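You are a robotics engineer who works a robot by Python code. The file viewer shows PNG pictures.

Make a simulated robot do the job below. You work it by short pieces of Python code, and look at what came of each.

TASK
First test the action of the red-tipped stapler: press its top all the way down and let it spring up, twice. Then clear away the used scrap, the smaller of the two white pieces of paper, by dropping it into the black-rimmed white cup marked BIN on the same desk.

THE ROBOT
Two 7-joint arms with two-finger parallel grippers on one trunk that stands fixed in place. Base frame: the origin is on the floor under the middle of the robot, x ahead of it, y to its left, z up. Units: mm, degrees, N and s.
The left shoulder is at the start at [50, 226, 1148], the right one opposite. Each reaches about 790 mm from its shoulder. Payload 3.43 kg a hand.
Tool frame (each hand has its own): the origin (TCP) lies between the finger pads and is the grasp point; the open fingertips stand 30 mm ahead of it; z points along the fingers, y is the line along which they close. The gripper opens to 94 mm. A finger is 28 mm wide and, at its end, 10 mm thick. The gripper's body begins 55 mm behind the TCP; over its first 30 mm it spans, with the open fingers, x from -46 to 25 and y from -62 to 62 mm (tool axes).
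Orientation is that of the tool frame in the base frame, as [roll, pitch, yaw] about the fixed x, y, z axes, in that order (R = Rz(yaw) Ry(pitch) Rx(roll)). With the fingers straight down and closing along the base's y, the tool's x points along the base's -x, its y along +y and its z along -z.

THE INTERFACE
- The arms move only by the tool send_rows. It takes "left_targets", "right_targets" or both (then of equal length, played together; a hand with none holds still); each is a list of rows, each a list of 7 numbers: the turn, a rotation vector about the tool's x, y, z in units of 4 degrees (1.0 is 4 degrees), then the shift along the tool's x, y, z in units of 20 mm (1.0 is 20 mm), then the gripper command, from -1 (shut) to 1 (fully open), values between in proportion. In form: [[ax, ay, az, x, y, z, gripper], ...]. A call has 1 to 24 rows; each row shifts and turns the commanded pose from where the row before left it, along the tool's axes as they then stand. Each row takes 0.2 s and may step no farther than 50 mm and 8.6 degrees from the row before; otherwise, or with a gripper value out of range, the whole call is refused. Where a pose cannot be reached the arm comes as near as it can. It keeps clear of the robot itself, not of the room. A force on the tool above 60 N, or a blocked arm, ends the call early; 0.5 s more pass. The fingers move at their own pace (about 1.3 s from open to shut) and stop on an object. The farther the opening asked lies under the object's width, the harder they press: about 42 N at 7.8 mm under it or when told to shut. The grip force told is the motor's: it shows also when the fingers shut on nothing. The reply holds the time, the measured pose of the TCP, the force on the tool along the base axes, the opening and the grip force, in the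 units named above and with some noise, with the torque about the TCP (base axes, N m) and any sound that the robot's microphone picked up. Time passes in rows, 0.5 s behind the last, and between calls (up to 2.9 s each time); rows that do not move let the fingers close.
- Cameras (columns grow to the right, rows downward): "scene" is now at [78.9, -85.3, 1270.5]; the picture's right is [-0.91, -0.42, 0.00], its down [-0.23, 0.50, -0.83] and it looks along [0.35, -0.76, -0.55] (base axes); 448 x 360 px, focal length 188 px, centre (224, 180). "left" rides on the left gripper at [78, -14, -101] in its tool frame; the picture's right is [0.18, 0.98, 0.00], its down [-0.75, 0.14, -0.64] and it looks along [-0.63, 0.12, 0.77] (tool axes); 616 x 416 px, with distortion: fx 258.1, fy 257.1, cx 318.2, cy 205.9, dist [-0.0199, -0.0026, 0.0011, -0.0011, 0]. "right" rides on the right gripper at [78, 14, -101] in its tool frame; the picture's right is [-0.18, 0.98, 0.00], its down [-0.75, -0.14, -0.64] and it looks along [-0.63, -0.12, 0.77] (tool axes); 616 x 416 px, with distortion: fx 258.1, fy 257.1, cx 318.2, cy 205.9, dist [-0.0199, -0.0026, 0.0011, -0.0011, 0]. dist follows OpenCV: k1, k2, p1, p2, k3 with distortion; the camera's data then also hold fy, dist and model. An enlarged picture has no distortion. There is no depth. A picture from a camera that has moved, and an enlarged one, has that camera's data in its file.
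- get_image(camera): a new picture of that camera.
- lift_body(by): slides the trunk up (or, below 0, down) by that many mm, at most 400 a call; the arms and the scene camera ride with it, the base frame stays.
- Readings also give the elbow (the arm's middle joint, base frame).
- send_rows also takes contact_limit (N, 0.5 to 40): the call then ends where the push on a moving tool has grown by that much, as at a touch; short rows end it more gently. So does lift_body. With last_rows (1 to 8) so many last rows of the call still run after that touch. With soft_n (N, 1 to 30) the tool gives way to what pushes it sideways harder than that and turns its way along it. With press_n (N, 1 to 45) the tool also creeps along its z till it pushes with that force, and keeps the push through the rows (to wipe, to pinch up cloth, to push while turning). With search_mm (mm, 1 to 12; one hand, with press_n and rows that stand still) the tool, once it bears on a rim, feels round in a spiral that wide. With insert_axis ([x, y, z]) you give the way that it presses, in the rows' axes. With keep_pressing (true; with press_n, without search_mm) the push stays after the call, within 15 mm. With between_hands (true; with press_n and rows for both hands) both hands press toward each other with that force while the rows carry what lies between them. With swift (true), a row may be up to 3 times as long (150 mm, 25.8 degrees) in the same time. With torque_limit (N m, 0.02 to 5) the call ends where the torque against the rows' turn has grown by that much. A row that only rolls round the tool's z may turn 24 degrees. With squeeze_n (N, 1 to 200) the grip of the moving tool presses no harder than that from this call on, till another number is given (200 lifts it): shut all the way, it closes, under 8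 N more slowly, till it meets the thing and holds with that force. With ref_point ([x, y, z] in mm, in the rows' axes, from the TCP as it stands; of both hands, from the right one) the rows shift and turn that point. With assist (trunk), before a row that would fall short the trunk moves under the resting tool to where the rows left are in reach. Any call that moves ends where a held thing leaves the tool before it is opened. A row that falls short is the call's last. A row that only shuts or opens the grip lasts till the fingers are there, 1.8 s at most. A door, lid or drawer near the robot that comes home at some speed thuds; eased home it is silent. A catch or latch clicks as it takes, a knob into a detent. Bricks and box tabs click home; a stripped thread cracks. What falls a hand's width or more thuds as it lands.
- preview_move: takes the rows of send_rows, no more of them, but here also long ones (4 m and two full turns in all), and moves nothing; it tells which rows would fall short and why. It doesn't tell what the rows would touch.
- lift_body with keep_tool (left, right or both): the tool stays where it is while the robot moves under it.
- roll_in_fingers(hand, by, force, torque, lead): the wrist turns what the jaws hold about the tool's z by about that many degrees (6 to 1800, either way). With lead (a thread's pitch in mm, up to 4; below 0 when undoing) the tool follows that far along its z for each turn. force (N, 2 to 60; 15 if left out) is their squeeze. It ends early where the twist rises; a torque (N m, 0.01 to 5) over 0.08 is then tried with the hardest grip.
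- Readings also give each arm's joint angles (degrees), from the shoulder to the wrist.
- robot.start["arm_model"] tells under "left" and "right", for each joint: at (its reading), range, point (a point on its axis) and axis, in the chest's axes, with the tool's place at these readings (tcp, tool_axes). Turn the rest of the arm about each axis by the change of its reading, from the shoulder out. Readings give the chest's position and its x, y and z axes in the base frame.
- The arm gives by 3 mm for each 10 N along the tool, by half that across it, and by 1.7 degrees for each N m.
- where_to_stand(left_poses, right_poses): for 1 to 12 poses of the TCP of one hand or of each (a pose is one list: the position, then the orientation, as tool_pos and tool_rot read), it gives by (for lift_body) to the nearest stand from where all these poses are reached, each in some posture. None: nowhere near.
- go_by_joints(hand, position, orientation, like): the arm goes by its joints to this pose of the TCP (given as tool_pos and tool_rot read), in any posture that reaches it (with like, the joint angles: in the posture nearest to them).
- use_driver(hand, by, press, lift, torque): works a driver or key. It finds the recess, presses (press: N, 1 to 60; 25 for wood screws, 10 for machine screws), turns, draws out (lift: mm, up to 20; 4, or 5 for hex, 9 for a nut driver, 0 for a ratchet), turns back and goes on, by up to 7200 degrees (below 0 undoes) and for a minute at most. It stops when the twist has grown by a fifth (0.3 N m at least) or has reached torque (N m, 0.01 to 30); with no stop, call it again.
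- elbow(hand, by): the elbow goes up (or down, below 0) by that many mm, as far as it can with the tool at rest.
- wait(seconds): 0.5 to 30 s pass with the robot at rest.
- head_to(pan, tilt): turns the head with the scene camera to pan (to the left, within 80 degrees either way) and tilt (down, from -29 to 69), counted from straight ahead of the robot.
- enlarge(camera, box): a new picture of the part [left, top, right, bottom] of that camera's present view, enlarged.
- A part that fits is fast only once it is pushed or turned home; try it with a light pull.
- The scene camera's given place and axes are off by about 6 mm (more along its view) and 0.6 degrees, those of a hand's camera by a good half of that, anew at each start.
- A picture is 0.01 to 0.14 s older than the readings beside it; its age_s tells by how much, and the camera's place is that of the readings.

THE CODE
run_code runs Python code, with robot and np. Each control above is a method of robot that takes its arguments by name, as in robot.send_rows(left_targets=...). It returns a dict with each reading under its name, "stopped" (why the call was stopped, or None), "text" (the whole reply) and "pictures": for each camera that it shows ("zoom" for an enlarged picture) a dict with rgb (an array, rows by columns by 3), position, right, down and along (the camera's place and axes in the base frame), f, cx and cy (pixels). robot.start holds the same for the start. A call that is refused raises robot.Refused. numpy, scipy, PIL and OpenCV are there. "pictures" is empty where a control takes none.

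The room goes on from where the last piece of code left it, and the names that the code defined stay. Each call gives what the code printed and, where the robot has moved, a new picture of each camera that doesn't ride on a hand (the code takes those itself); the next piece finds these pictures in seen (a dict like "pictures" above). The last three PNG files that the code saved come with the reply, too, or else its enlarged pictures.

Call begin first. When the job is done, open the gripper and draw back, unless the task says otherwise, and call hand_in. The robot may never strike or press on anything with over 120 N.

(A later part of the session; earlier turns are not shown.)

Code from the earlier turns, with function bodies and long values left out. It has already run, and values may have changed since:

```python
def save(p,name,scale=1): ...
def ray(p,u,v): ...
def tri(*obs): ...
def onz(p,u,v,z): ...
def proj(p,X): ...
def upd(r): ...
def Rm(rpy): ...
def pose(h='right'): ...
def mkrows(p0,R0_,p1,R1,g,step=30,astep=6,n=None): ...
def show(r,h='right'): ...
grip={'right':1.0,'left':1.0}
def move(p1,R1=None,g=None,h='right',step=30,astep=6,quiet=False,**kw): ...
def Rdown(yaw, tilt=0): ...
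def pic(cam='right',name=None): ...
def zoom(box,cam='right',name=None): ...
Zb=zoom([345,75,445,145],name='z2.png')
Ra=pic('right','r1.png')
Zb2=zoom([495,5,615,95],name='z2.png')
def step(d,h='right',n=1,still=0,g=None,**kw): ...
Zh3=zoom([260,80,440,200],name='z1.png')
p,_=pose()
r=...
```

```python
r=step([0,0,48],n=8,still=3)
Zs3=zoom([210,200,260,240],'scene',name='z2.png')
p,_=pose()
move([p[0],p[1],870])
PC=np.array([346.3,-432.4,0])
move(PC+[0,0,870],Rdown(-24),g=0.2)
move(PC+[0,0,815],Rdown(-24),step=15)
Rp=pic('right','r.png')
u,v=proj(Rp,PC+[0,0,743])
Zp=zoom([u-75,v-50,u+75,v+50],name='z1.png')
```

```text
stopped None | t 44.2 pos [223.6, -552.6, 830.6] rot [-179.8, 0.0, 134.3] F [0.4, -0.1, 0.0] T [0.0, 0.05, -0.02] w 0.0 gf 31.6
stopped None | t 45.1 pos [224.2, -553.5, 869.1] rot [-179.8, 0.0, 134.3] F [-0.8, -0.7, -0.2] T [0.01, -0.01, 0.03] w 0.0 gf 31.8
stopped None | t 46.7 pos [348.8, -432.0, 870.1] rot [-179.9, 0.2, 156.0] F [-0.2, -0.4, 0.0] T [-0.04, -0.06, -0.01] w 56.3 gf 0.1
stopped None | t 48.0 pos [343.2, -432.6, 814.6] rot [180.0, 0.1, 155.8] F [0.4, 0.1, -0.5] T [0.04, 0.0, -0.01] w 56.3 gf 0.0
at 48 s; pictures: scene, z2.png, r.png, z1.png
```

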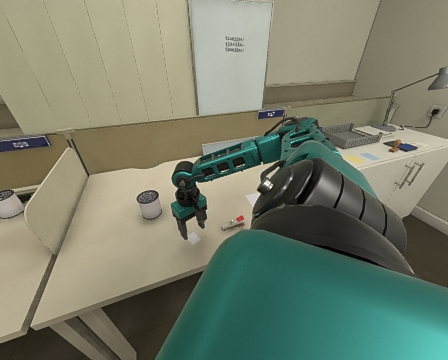

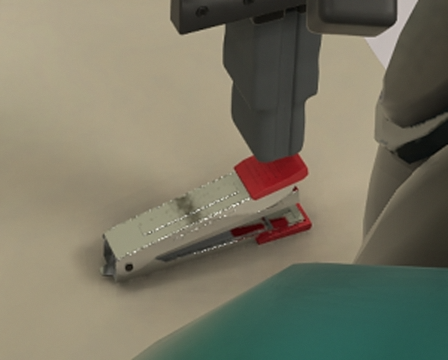

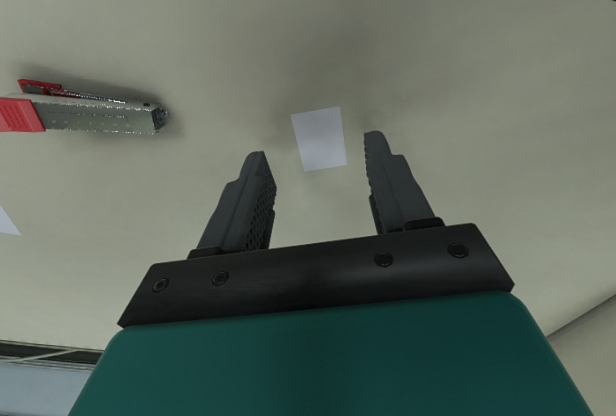

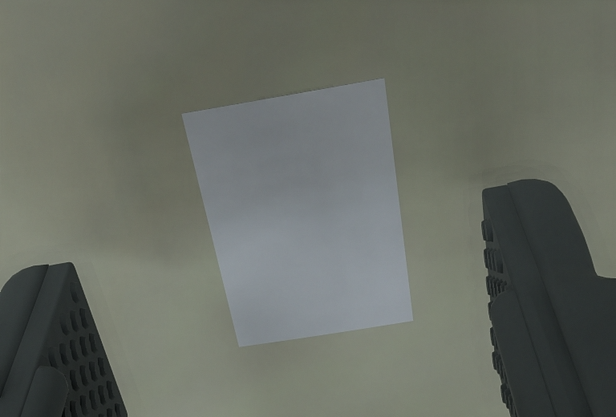

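```python
q=[tri((Zb,205,138),(Zb2,177,177),(Ra,400,66),(Zp,182,114)),tri((Zb,370,93),(Zb2,388,48),(Ra,439,40),(Zp,384,79)),tri((Zb2,393,286),(Ra,457,90),(Zp,413,321)),tri((Zb,230,340),(Zb2,204,387),(Ra,420,110),(Zp,239,347))]
for a in q: print(a)
for z in (743,746):
    cs=np.array([onz(Zp,u,v,z) for u,v in [(182,114),(384,79),(413,321),(239,347)]]);print(cs,cs.mean(0))
def gw(w): return w/47-1
p,_=pose()
r=move([346,-432.3,790],Rdown(-24),g=gw(44),step=10)
r=step([0,0,-20],n=12,contact_limit=3)
r=step([0,0,0],n=3)
print(r['right_mean force'])
Zp2=zoom([230,90,410,210],name='z1.png')
Zs3=zoom([165,210,225,260],'scene',name='z2.png')
```

```text
(array([ 318.8, -437.9,  745.6]), [0.5, 0.5, 0.9, 1.1])
(array([ 332.7, -408.1,  745.4]), [0.4, 0.3, 0.8, 1.2])
(array([ 373.7, -427.1,  745.6]), [0.6, 0.9, 0.9])
(array([ 359. , -456.6,  746.1]), [0.4, 0.7, 1.3, 1.4])
[[ 320.2 -439.7  743. ]
 [ 334.3 -409.3  743. ]
 [ 375.8 -428.5  743. ]
 [ 361.7 -459.   743. ]] [ 348.    -434.125  743.   ]
[[ 319.4 -438.8  746. ]
 [ 333.4 -408.9  746. ]
 [ 374.1 -427.8  746. ]
 [ 360.2 -457.8  746. ]] [ 346.775 -433.325  746.   ]
stopped None | t 48.9 pos [344.7, -430.5, 791.3] rot [180.0, 0.0, 155.8] F [0.2, 0.2, -0.3] T [0.0, 0.01, 0.01] w 44.0 gf 0.1
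stopped stopped in row 9 (right hand): the force on the tool changed by as much as was asked; the commanded pose now lies on the row's line, as far along as the tool got | t 51.1 pos [344.9, -430.3, 779.8] rot [180.0, 0.1, 155.9] F [0.4, 1.0, 1.0] T [0.06, 0.0, 0.06] w 44.0 gf 0.0
stopped None | t 51.8 pos [345.2, -430.7, 779.9] rot [180.0, 0.1, 155.8] F [0.5, -0.2, 0.1] T [0.0, 0.03, -0.06] w 44.0 gf 0.1
[0.28, 0.11, 0.27]
at 52 s; pictures: scene, z1.png, z2.png
```

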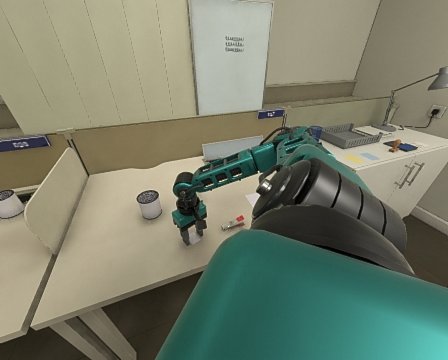

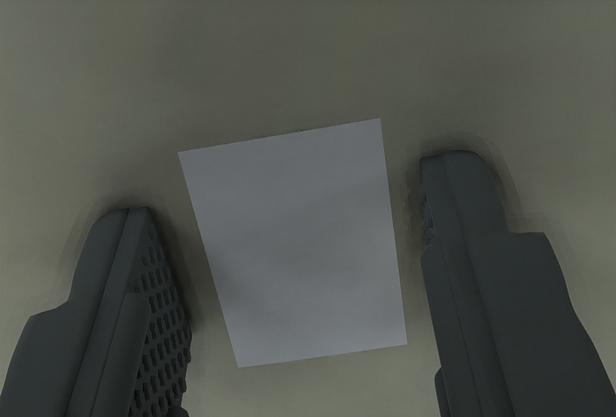

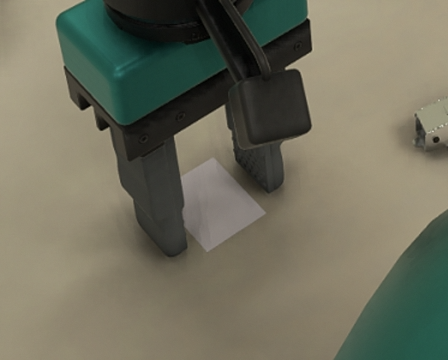

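```python
cs=np.array([onz(Zp2,u,v,748) for u,v in [(178,152),(380,118),(407,344),(238,367)]]);print(cs,cs.mean(0))
r=upd(robot.send_rows(right_targets=[[0,0,0,0,0,0,gw(44)]]*5,press_n=4)); show(r)
rows=[[0,0,0,0,0,0,gw(w)] for w in (40,36,32,28,28,28,28)]
r=upd(robot.send_rows(right_targets=rows,press_n=4)); show(r); grip['right']=gw(28)
Zp3=zoom([230,90,410,210],name='z1.png')
Zs3=zoom([165,210,225,260],'scene',name='z2.png')
```

```text
[[ 318.8 -438.6  748. ]
 [ 332.4 -409.3  748. ]
 [ 372.5 -427.9  748. ]
 [ 358.8 -457.3  748. ]] [ 345.625 -433.275  748.   ]
stopped None | t 53.0 pos [345.1, -430.8, 779.8] rot [179.9, 0.0, 155.8] F [-1.7, -0.8, 4.2] T [0.12, 0.07, 0.0] w 43.9 gf 0.0
stopped None | t 55.1 pos [345.2, -430.8, 779.8] rot [179.9, 0.0, 155.9] F [-0.8, -0.7, 5.9] T [0.0, 0.04, 0.01] w 28.0 gf 0.0
at 55 s; pictures: scene, z1.png, z2.png
```

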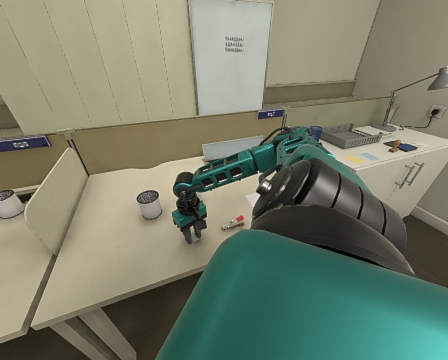

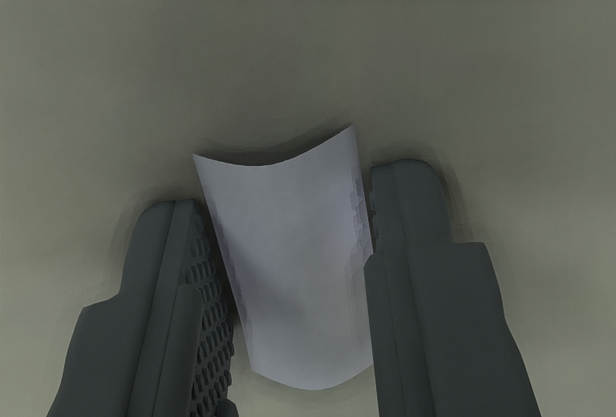

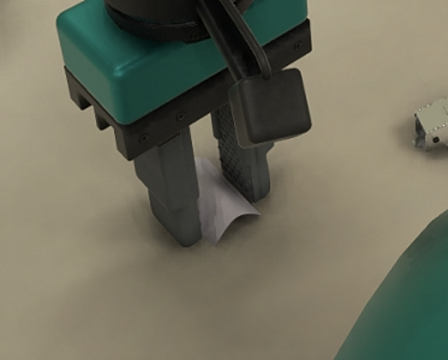

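```python
rows=[[0,0,0,0,0,0,gw(w)] for w in (24,20,16,12,8,8)]
r=upd(robot.send_rows(right_targets=rows,press_n=3)); show(r)
Zp3=zoom([230,90,410,210],name='z1.png')
rows=[[0,0,0,0,0,0,gw(w)] for w in (4,0,0,0,0)]
r=upd(robot.send_rows(right_targets=rows)); show(r); grip['right']=-1
r=step([0,0,25],n=6,still=1)
Zp4=zoom([230,90,410,210],name='z2.png')
Zs3=zoom([165,200,225,255],'scene',name='z3.png')
```

```text
stopped None | t 57.5 pos [345.1, -430.5, 779.8] rot [179.9, 0.0, 155.9] F [0.0, -0.1, 2.6] T [0.0, 0.02, 0.03] w 7.8 gf 0.0
stopped None | t 59.5 pos [345.5, -431.1, 779.8] rot [179.9, -0.1, 155.8] F [-0.2, 0.9, 3.1] T [0.01, 0.04, -0.01] w 1.7 gf 42.1
stopped None | t 61.0 pos [345.9, -432.6, 803.4] rot [179.9, -0.1, 155.8] F [-0.3, -0.4, 0.8] T [0.0, -0.03, 0.01] w 1.7 gf 41.4
at 61 s; pictures: scene, z1.png, z2.png, z3.png
```

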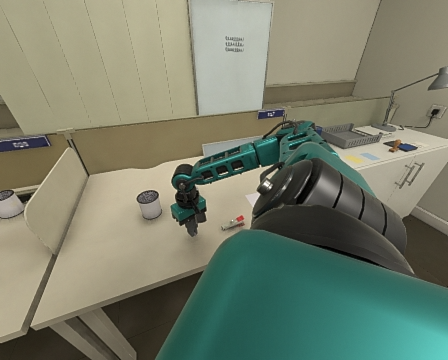

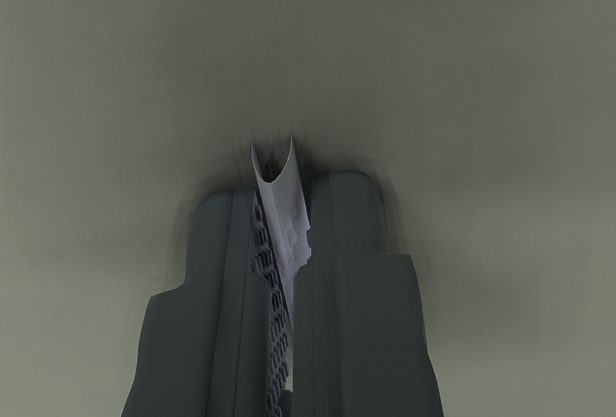

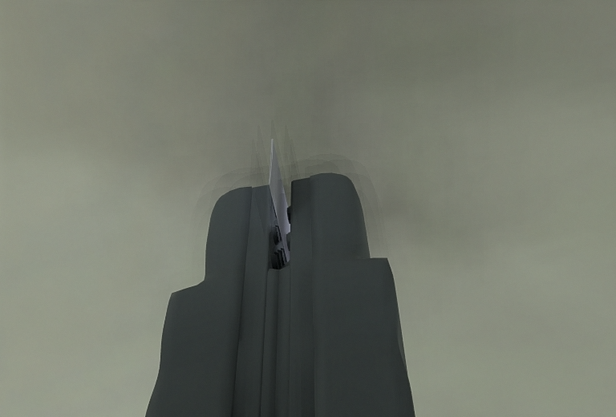

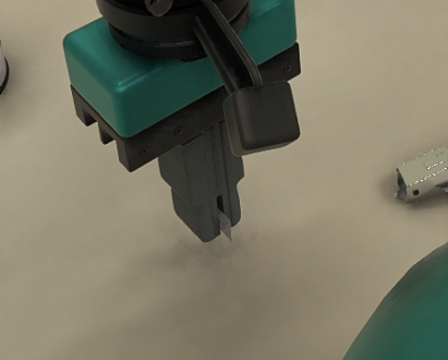

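```python
move([346,-432,930],step=20)
move([450,-400,930],Rdown(-24),step=20)
Rk1=pic('right','r1.png')
move([480,-520,930],Rdown(-24),step=20)
Rk2=pic('right','r2.png')
Zk=zoom([120,175,190,231],'scene',name='z3.png')
```

```text
stopped None | t 62.9 pos [345.7, -430.5, 931.6] rot [179.9, -0.1, 155.8] F [-0.1, -0.6, -0.4] T [0.0, -0.01, -0.01] w 1.7 gf 42.0
stopped None | t 64.5 pos [449.6, -400.9, 927.9] rot [-179.7, 0.1, 156.4] F [-0.3, 0.7, -0.1] T [0.0, -0.02, 0.04] w 1.7 gf 42.5
stopped None | t 66.4 pos [481.7, -518.9, 929.7] rot [-179.9, -0.2, 155.9] F [-0.1, 0.5, 0.1] T [0.0, 0.0, 0.0] w 1.7 gf 42.2
at 66 s; pictures: scene, r1.png, r2.png, z3.png
```

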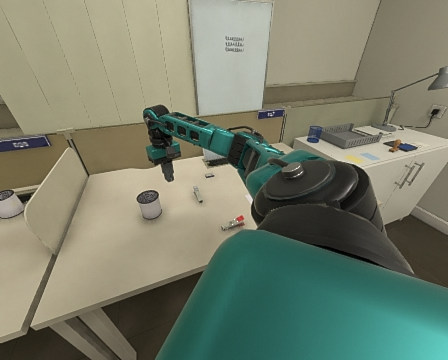

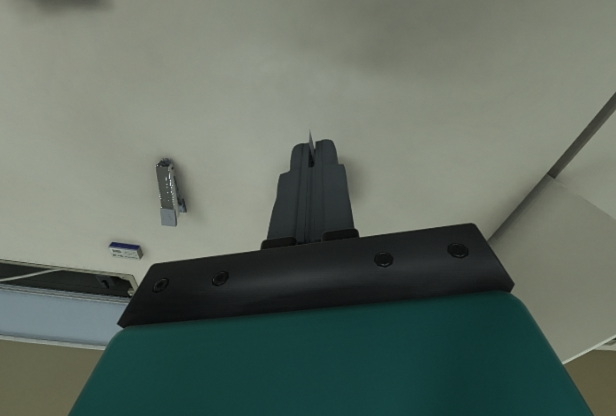

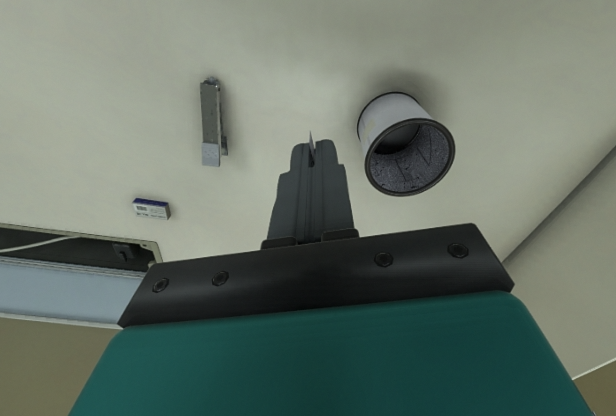

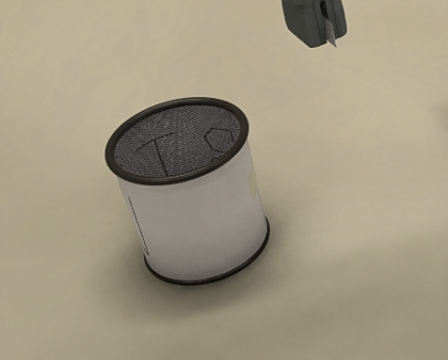

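```python
Zk2=zoom([325,85,495,200],name='z1.png')
move([540,-370,930],Rdown(-24),step=20)
Rk3=pic('right','r1.png')
u,v=proj(Rk3,[545,-467,810])
Zk3=zoom([u-95,v-64,u+95,v+64],name='z2.png')
```

```text
stopped None | t 68.4 pos [538.3, -367.9, 933.0] rot [179.8, 0.3, 155.9] F [0.6, -0.8, 0.2] T [-0.01, -0.01, 0.01] w 1.7 gf 41.5
at 68 s; pictures: scene, z1.png, r1.png, z2.png
```

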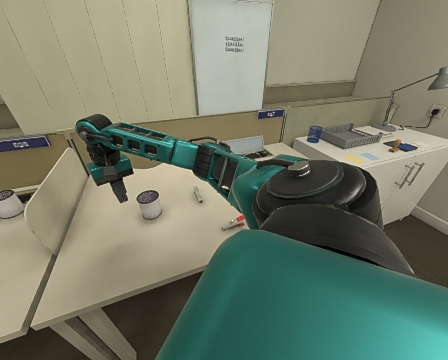

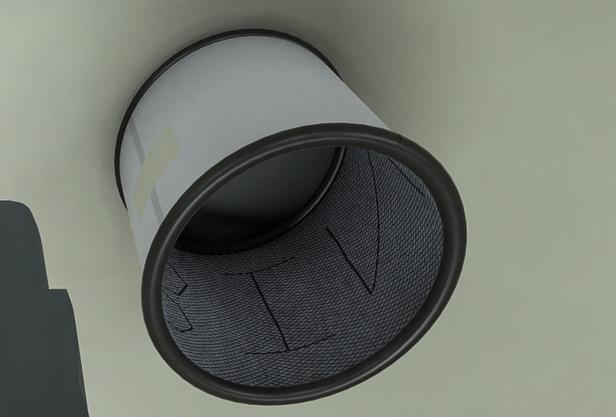

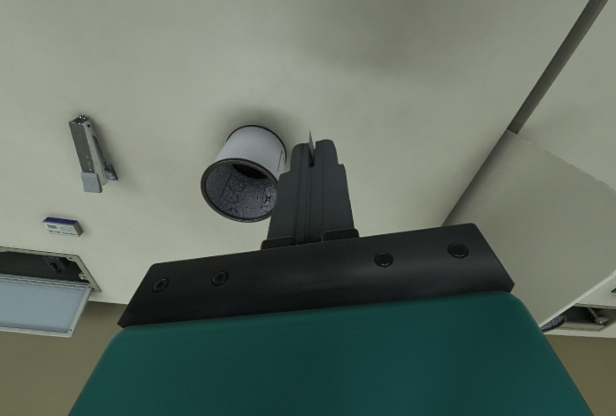

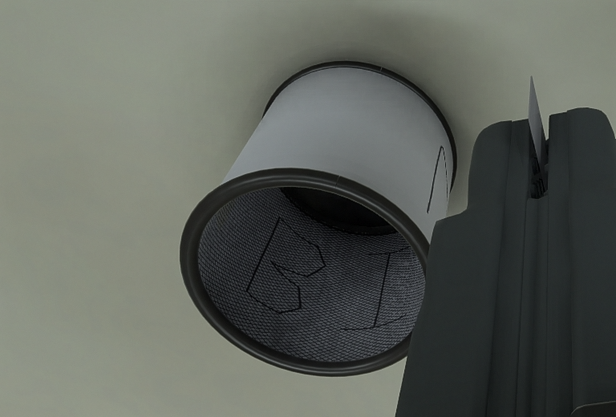

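```python
from scipy.optimize import least_squares
obs=[(Zk2,[(330,123),(466,235),(270,405),(141,295),(401,135),(200,178),(425,331),(173,370)]),
     (Zk3,[(280,168),(180,255),(330,376),(220,187),(380,195),(225,336)])]
def res(x):
    out=[]
    for p,pts in obs:
        for u,v in pts:
            o,d=ray(p,u,v);X=o+d*(x[2]-o[2])/d[2]
            out.append(np.hypot(X[0]-x[0],X[1]-x[1])-x[3])
    return out
s=least_squares(res,[545,-465,835,40]);print(s.x,np.round(s.fun,1))
cup=s.x
print(onz(Zk,177,140,cup[2]))
p0,Rc=pose()
print(robot.preview_move(right_targets=mkrows(p0,Rc,[cup[0],cup[1],930],Rdown(-24),-1)+mkrows(np.array([cup[0],cup[1],930]),Rdown(-24),[cup[0],cup[1],835],Rdown(-24),-1))['text'])
```

```text
[ 559.7731516  -474.70945026  826.660756     40.21428545] [-0.8 -0.1  1.1 -0.3 -0.7 -0.9  0.3  0.2  1.1  0.8 -1.2  0.8  0.1 -0.3]
[ 569.3 -469.8  826.7]
every row is in reach
at 68 s; pictures: scene
```

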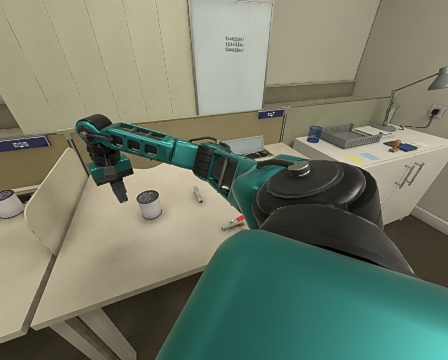

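```python
move([559,-474,925],Rdown(-24),step=20)
move([559,-474,875],Rdown(-24),step=10)
p,_=pose(); 
Rk4=pic('right','r1.png')
Zk4=zoom([200,60,430,215],name='z1.png')
Zk5=zoom([115,160,195,224],'scene',name='z2.png')
```

```text
stopped None | t 69.9 pos [560.5, -477.8, 923.8] rot [-180.0, -0.3, 155.9] F [0.0, 0.3, 0.5] T [0.0, 0.03, 0.0] w 1.7 gf 42.4
stopped None | t 71.2 pos [560.2, -470.3, 875.1] rot [-179.9, -0.2, 155.8] F [0.0, 0.9, -0.3] T [-0.03, -0.02, 0.01] w 1.7 gf 42.0
at 71 s; pictures: scene, r1.png, z1.png, z2.png
```

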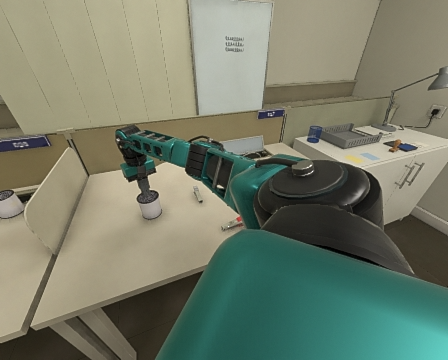

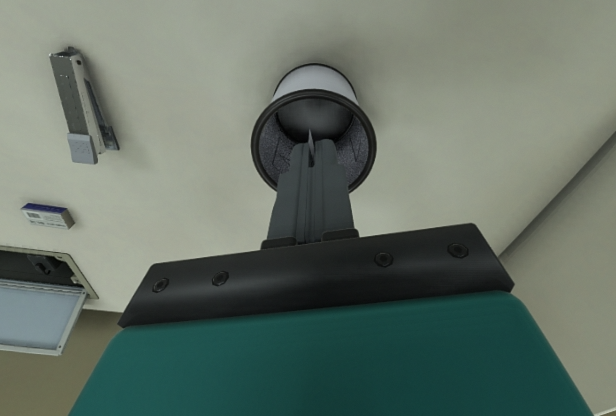

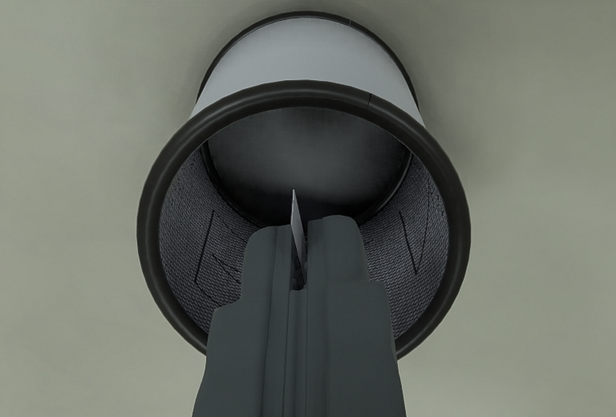

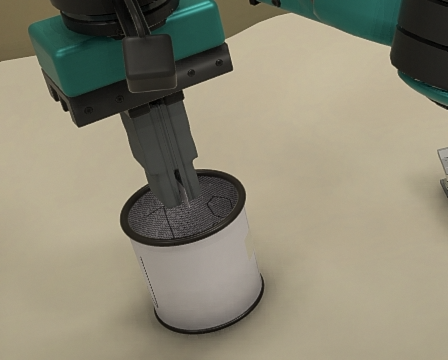

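```python
obs.append((Zk4,[(305,80),(137,228),(471,235),(190,122),(421,125),(200,348),(405,352)]))
s=least_squares(res,cup);print(s.x,np.round(s.fun,1));cup=s.x
r=upd(robot.send_rows(right_targets=[[0,0,0,0,0,0,-1]]*2));show(r)
p,_=pose()
r=step([cup[0]-0.5-p[0],cup[1]+0.5-p[1],0],n=2,still=2)
r=step([0,0,-30],n=10,contact_limit=4)
Zk6=zoom([200,60,430,215],name='z1.png')
Zk5=zoom([115,160,195,224],'scene',name='z2.png')
```

```text
[ 559.36481367 -474.85539097  826.92078304   39.96583433] [-0.7  0.3  1.4 -0.4 -0.5 -1.   0.8  0.3  1.2  0.5 -1.   0.7  0.5 -0.5
 -0.1  0.4 -0.5 -0.2 -0.4 -0.1 -0.8]
stopped None | t 71.7 pos [560.0, -470.3, 875.3] rot [-179.9, -0.2, 155.8] F [-0.3, -0.6, 0.8] T [0.03, 0.0, -0.01] w 1.7 gf 42.5
stopped None | t 72.6 pos [558.4, -475.9, 874.0] rot [-180.0, -0.2, 155.8] F [0.3, 0.0, 1.0] T [0.01, 0.03, -0.03] w 1.7 gf 41.4
stopped None | t 75.0 pos [556.6, -475.8, 841.7] rot [179.8, 0.0, 156.3] F [0.5, 0.8, 0.2] T [0.01, 0.0, -0.03] w 1.7 gf 42.7
at 75 s; pictures: scene, z1.png, z2.png
```

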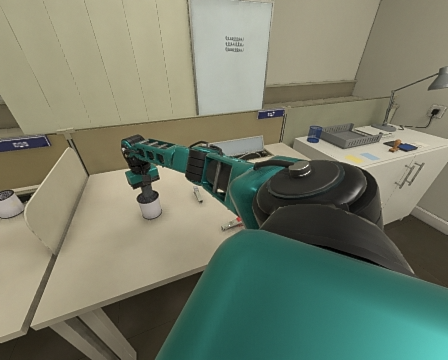

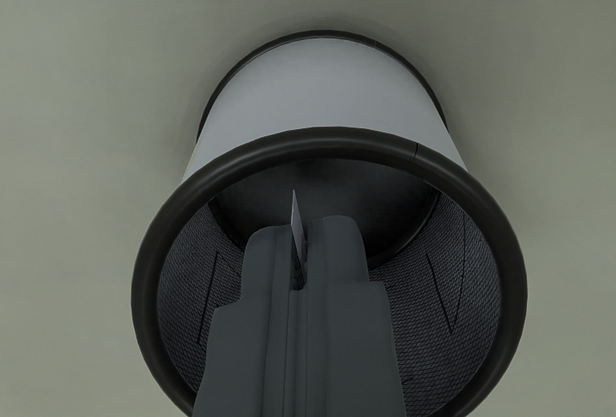

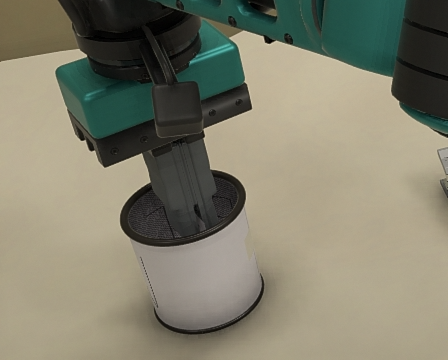

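```python
r=step([1.5,1.2,2],n=2,still=1)
rows=[[0,0,0,0,0,0,gw(w)] for w in (6,10,14,18,22,24,24,24)]
r=upd(robot.send_rows(right_targets=rows)); show(r); grip['right']=gw(24)
print(r['text'][-300:])
Zk6=zoom([200,60,430,215],name='z1.png')
Zk5=zoom([115,160,195,224],'scene',name='z2.png')
```

```text
stopped None | t 75.8 pos [558.3, -476.1, 846.5] rot [179.8, 0.0, 156.2] F [-0.3, 0.3, 0.3] T [0.02, 0.03, -0.01] w 1.7 gf 41.9
stopped None | t 78.6 pos [558.4, -476.0, 846.6] rot [179.8, 0.1, 156.2] F [0.2, 0.3, 0.0] T [0.01, -0.01, -0.01] w 24.3 gf 0.0
8.5, -116.2, 87.4, -164.8]
right_elbow: [270.2, -417.1, 1054.4]
right joints allow a turn about the tool's z of: [340.0, 0.0]
trunk travel left (down, up): [-173.0, 94.0]
chest position: [-0.5, 0.8, 1144.6]
chest axes: [[1.0, 0.0, 0.0], [0.0, 1.0, 0.0], [0.0, 0.0, 1.0]]
head pan, tilt: [-65.5, 33.5]
at 79 s; pictures: scene, z1.png, z2.png
```

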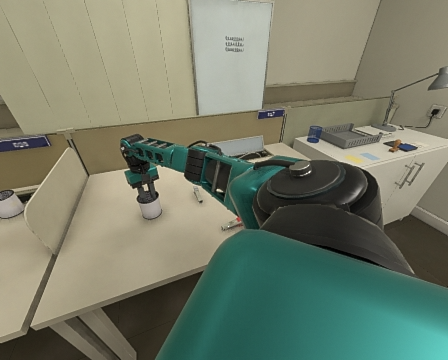

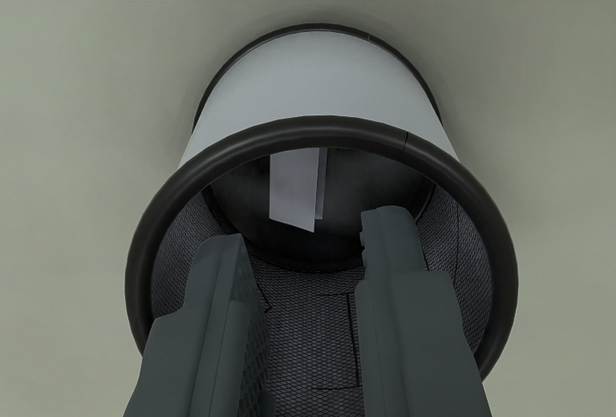

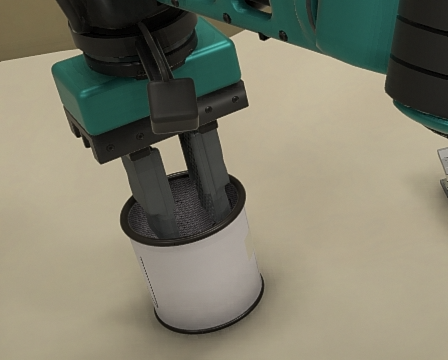

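```python
r=step([0,0,90],n=8,still=1)
r=upd(robot.send_rows(right_targets=[[0,0,0,0,0,0,1]])); grip['right']=1
Zf=zoom([240,30,390,150],name='z1.png')
move([420,-420,1020],Rdown(-24),step=25)
move([270,-400,1060],Rdown(-24),step=25)
Rf=pic('right','r.png')
Zs=zoom([120,140,280,270],'scene',name='z2.png')
for n,X in dict(a=(207.5,-557.3,780.2),h=(262.9,-504.8,753.5),cup=cup[:3]).items(): print(n,proj(Rf,X))
```

```text
stopped None | t 80.6 pos [558.6, -474.2, 937.9] rot [179.8, 0.1, 156.2] F [-0.4, -0.3, 0.1] T [0.02, 0.0, -0.02] w 24.3 gf 0.0
stopped None | t 83.9 pos [421.3, -420.0, 1016.6] rot [-179.9, 0.1, 155.8] F [1.1, -0.1, 0.0] T [0.0, 0.02, -0.01] w 93.8 gf 0.1
stopped None | t 85.7 pos [269.2, -400.2, 1062.0] rot [-180.0, 0.0, 155.8] F [-0.2, 0.0, -0.4] T [0.0, 0.0, 0.01] w 93.8 gf 0.0
a [204.32426946  97.10344009]
h [261.13777883 101.71036555]
cup [374.13223788 237.01051773]
at 86 s; pictures: scene, z1.png, r.png, z2.png
```

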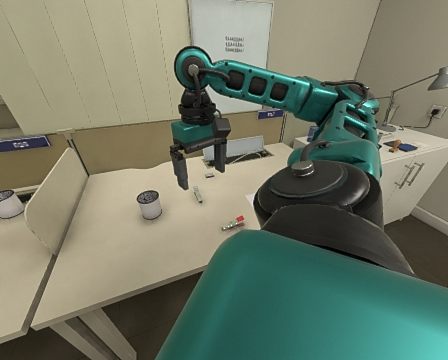

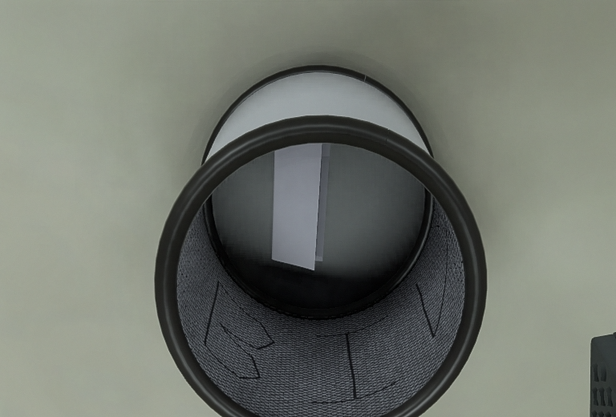

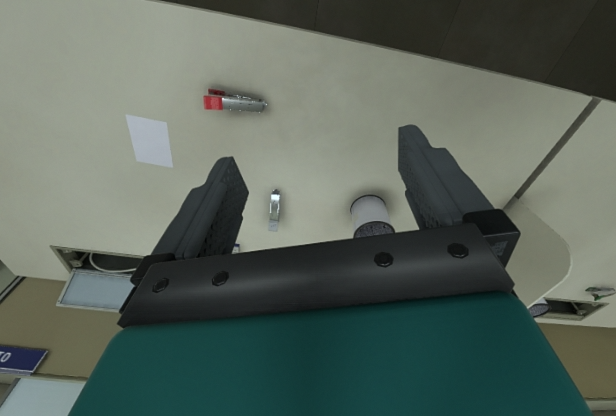

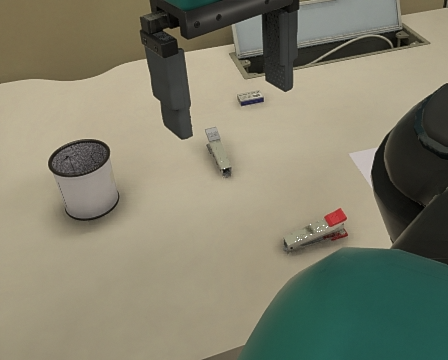

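Request:
hand_in()

```text
Handed in.
```

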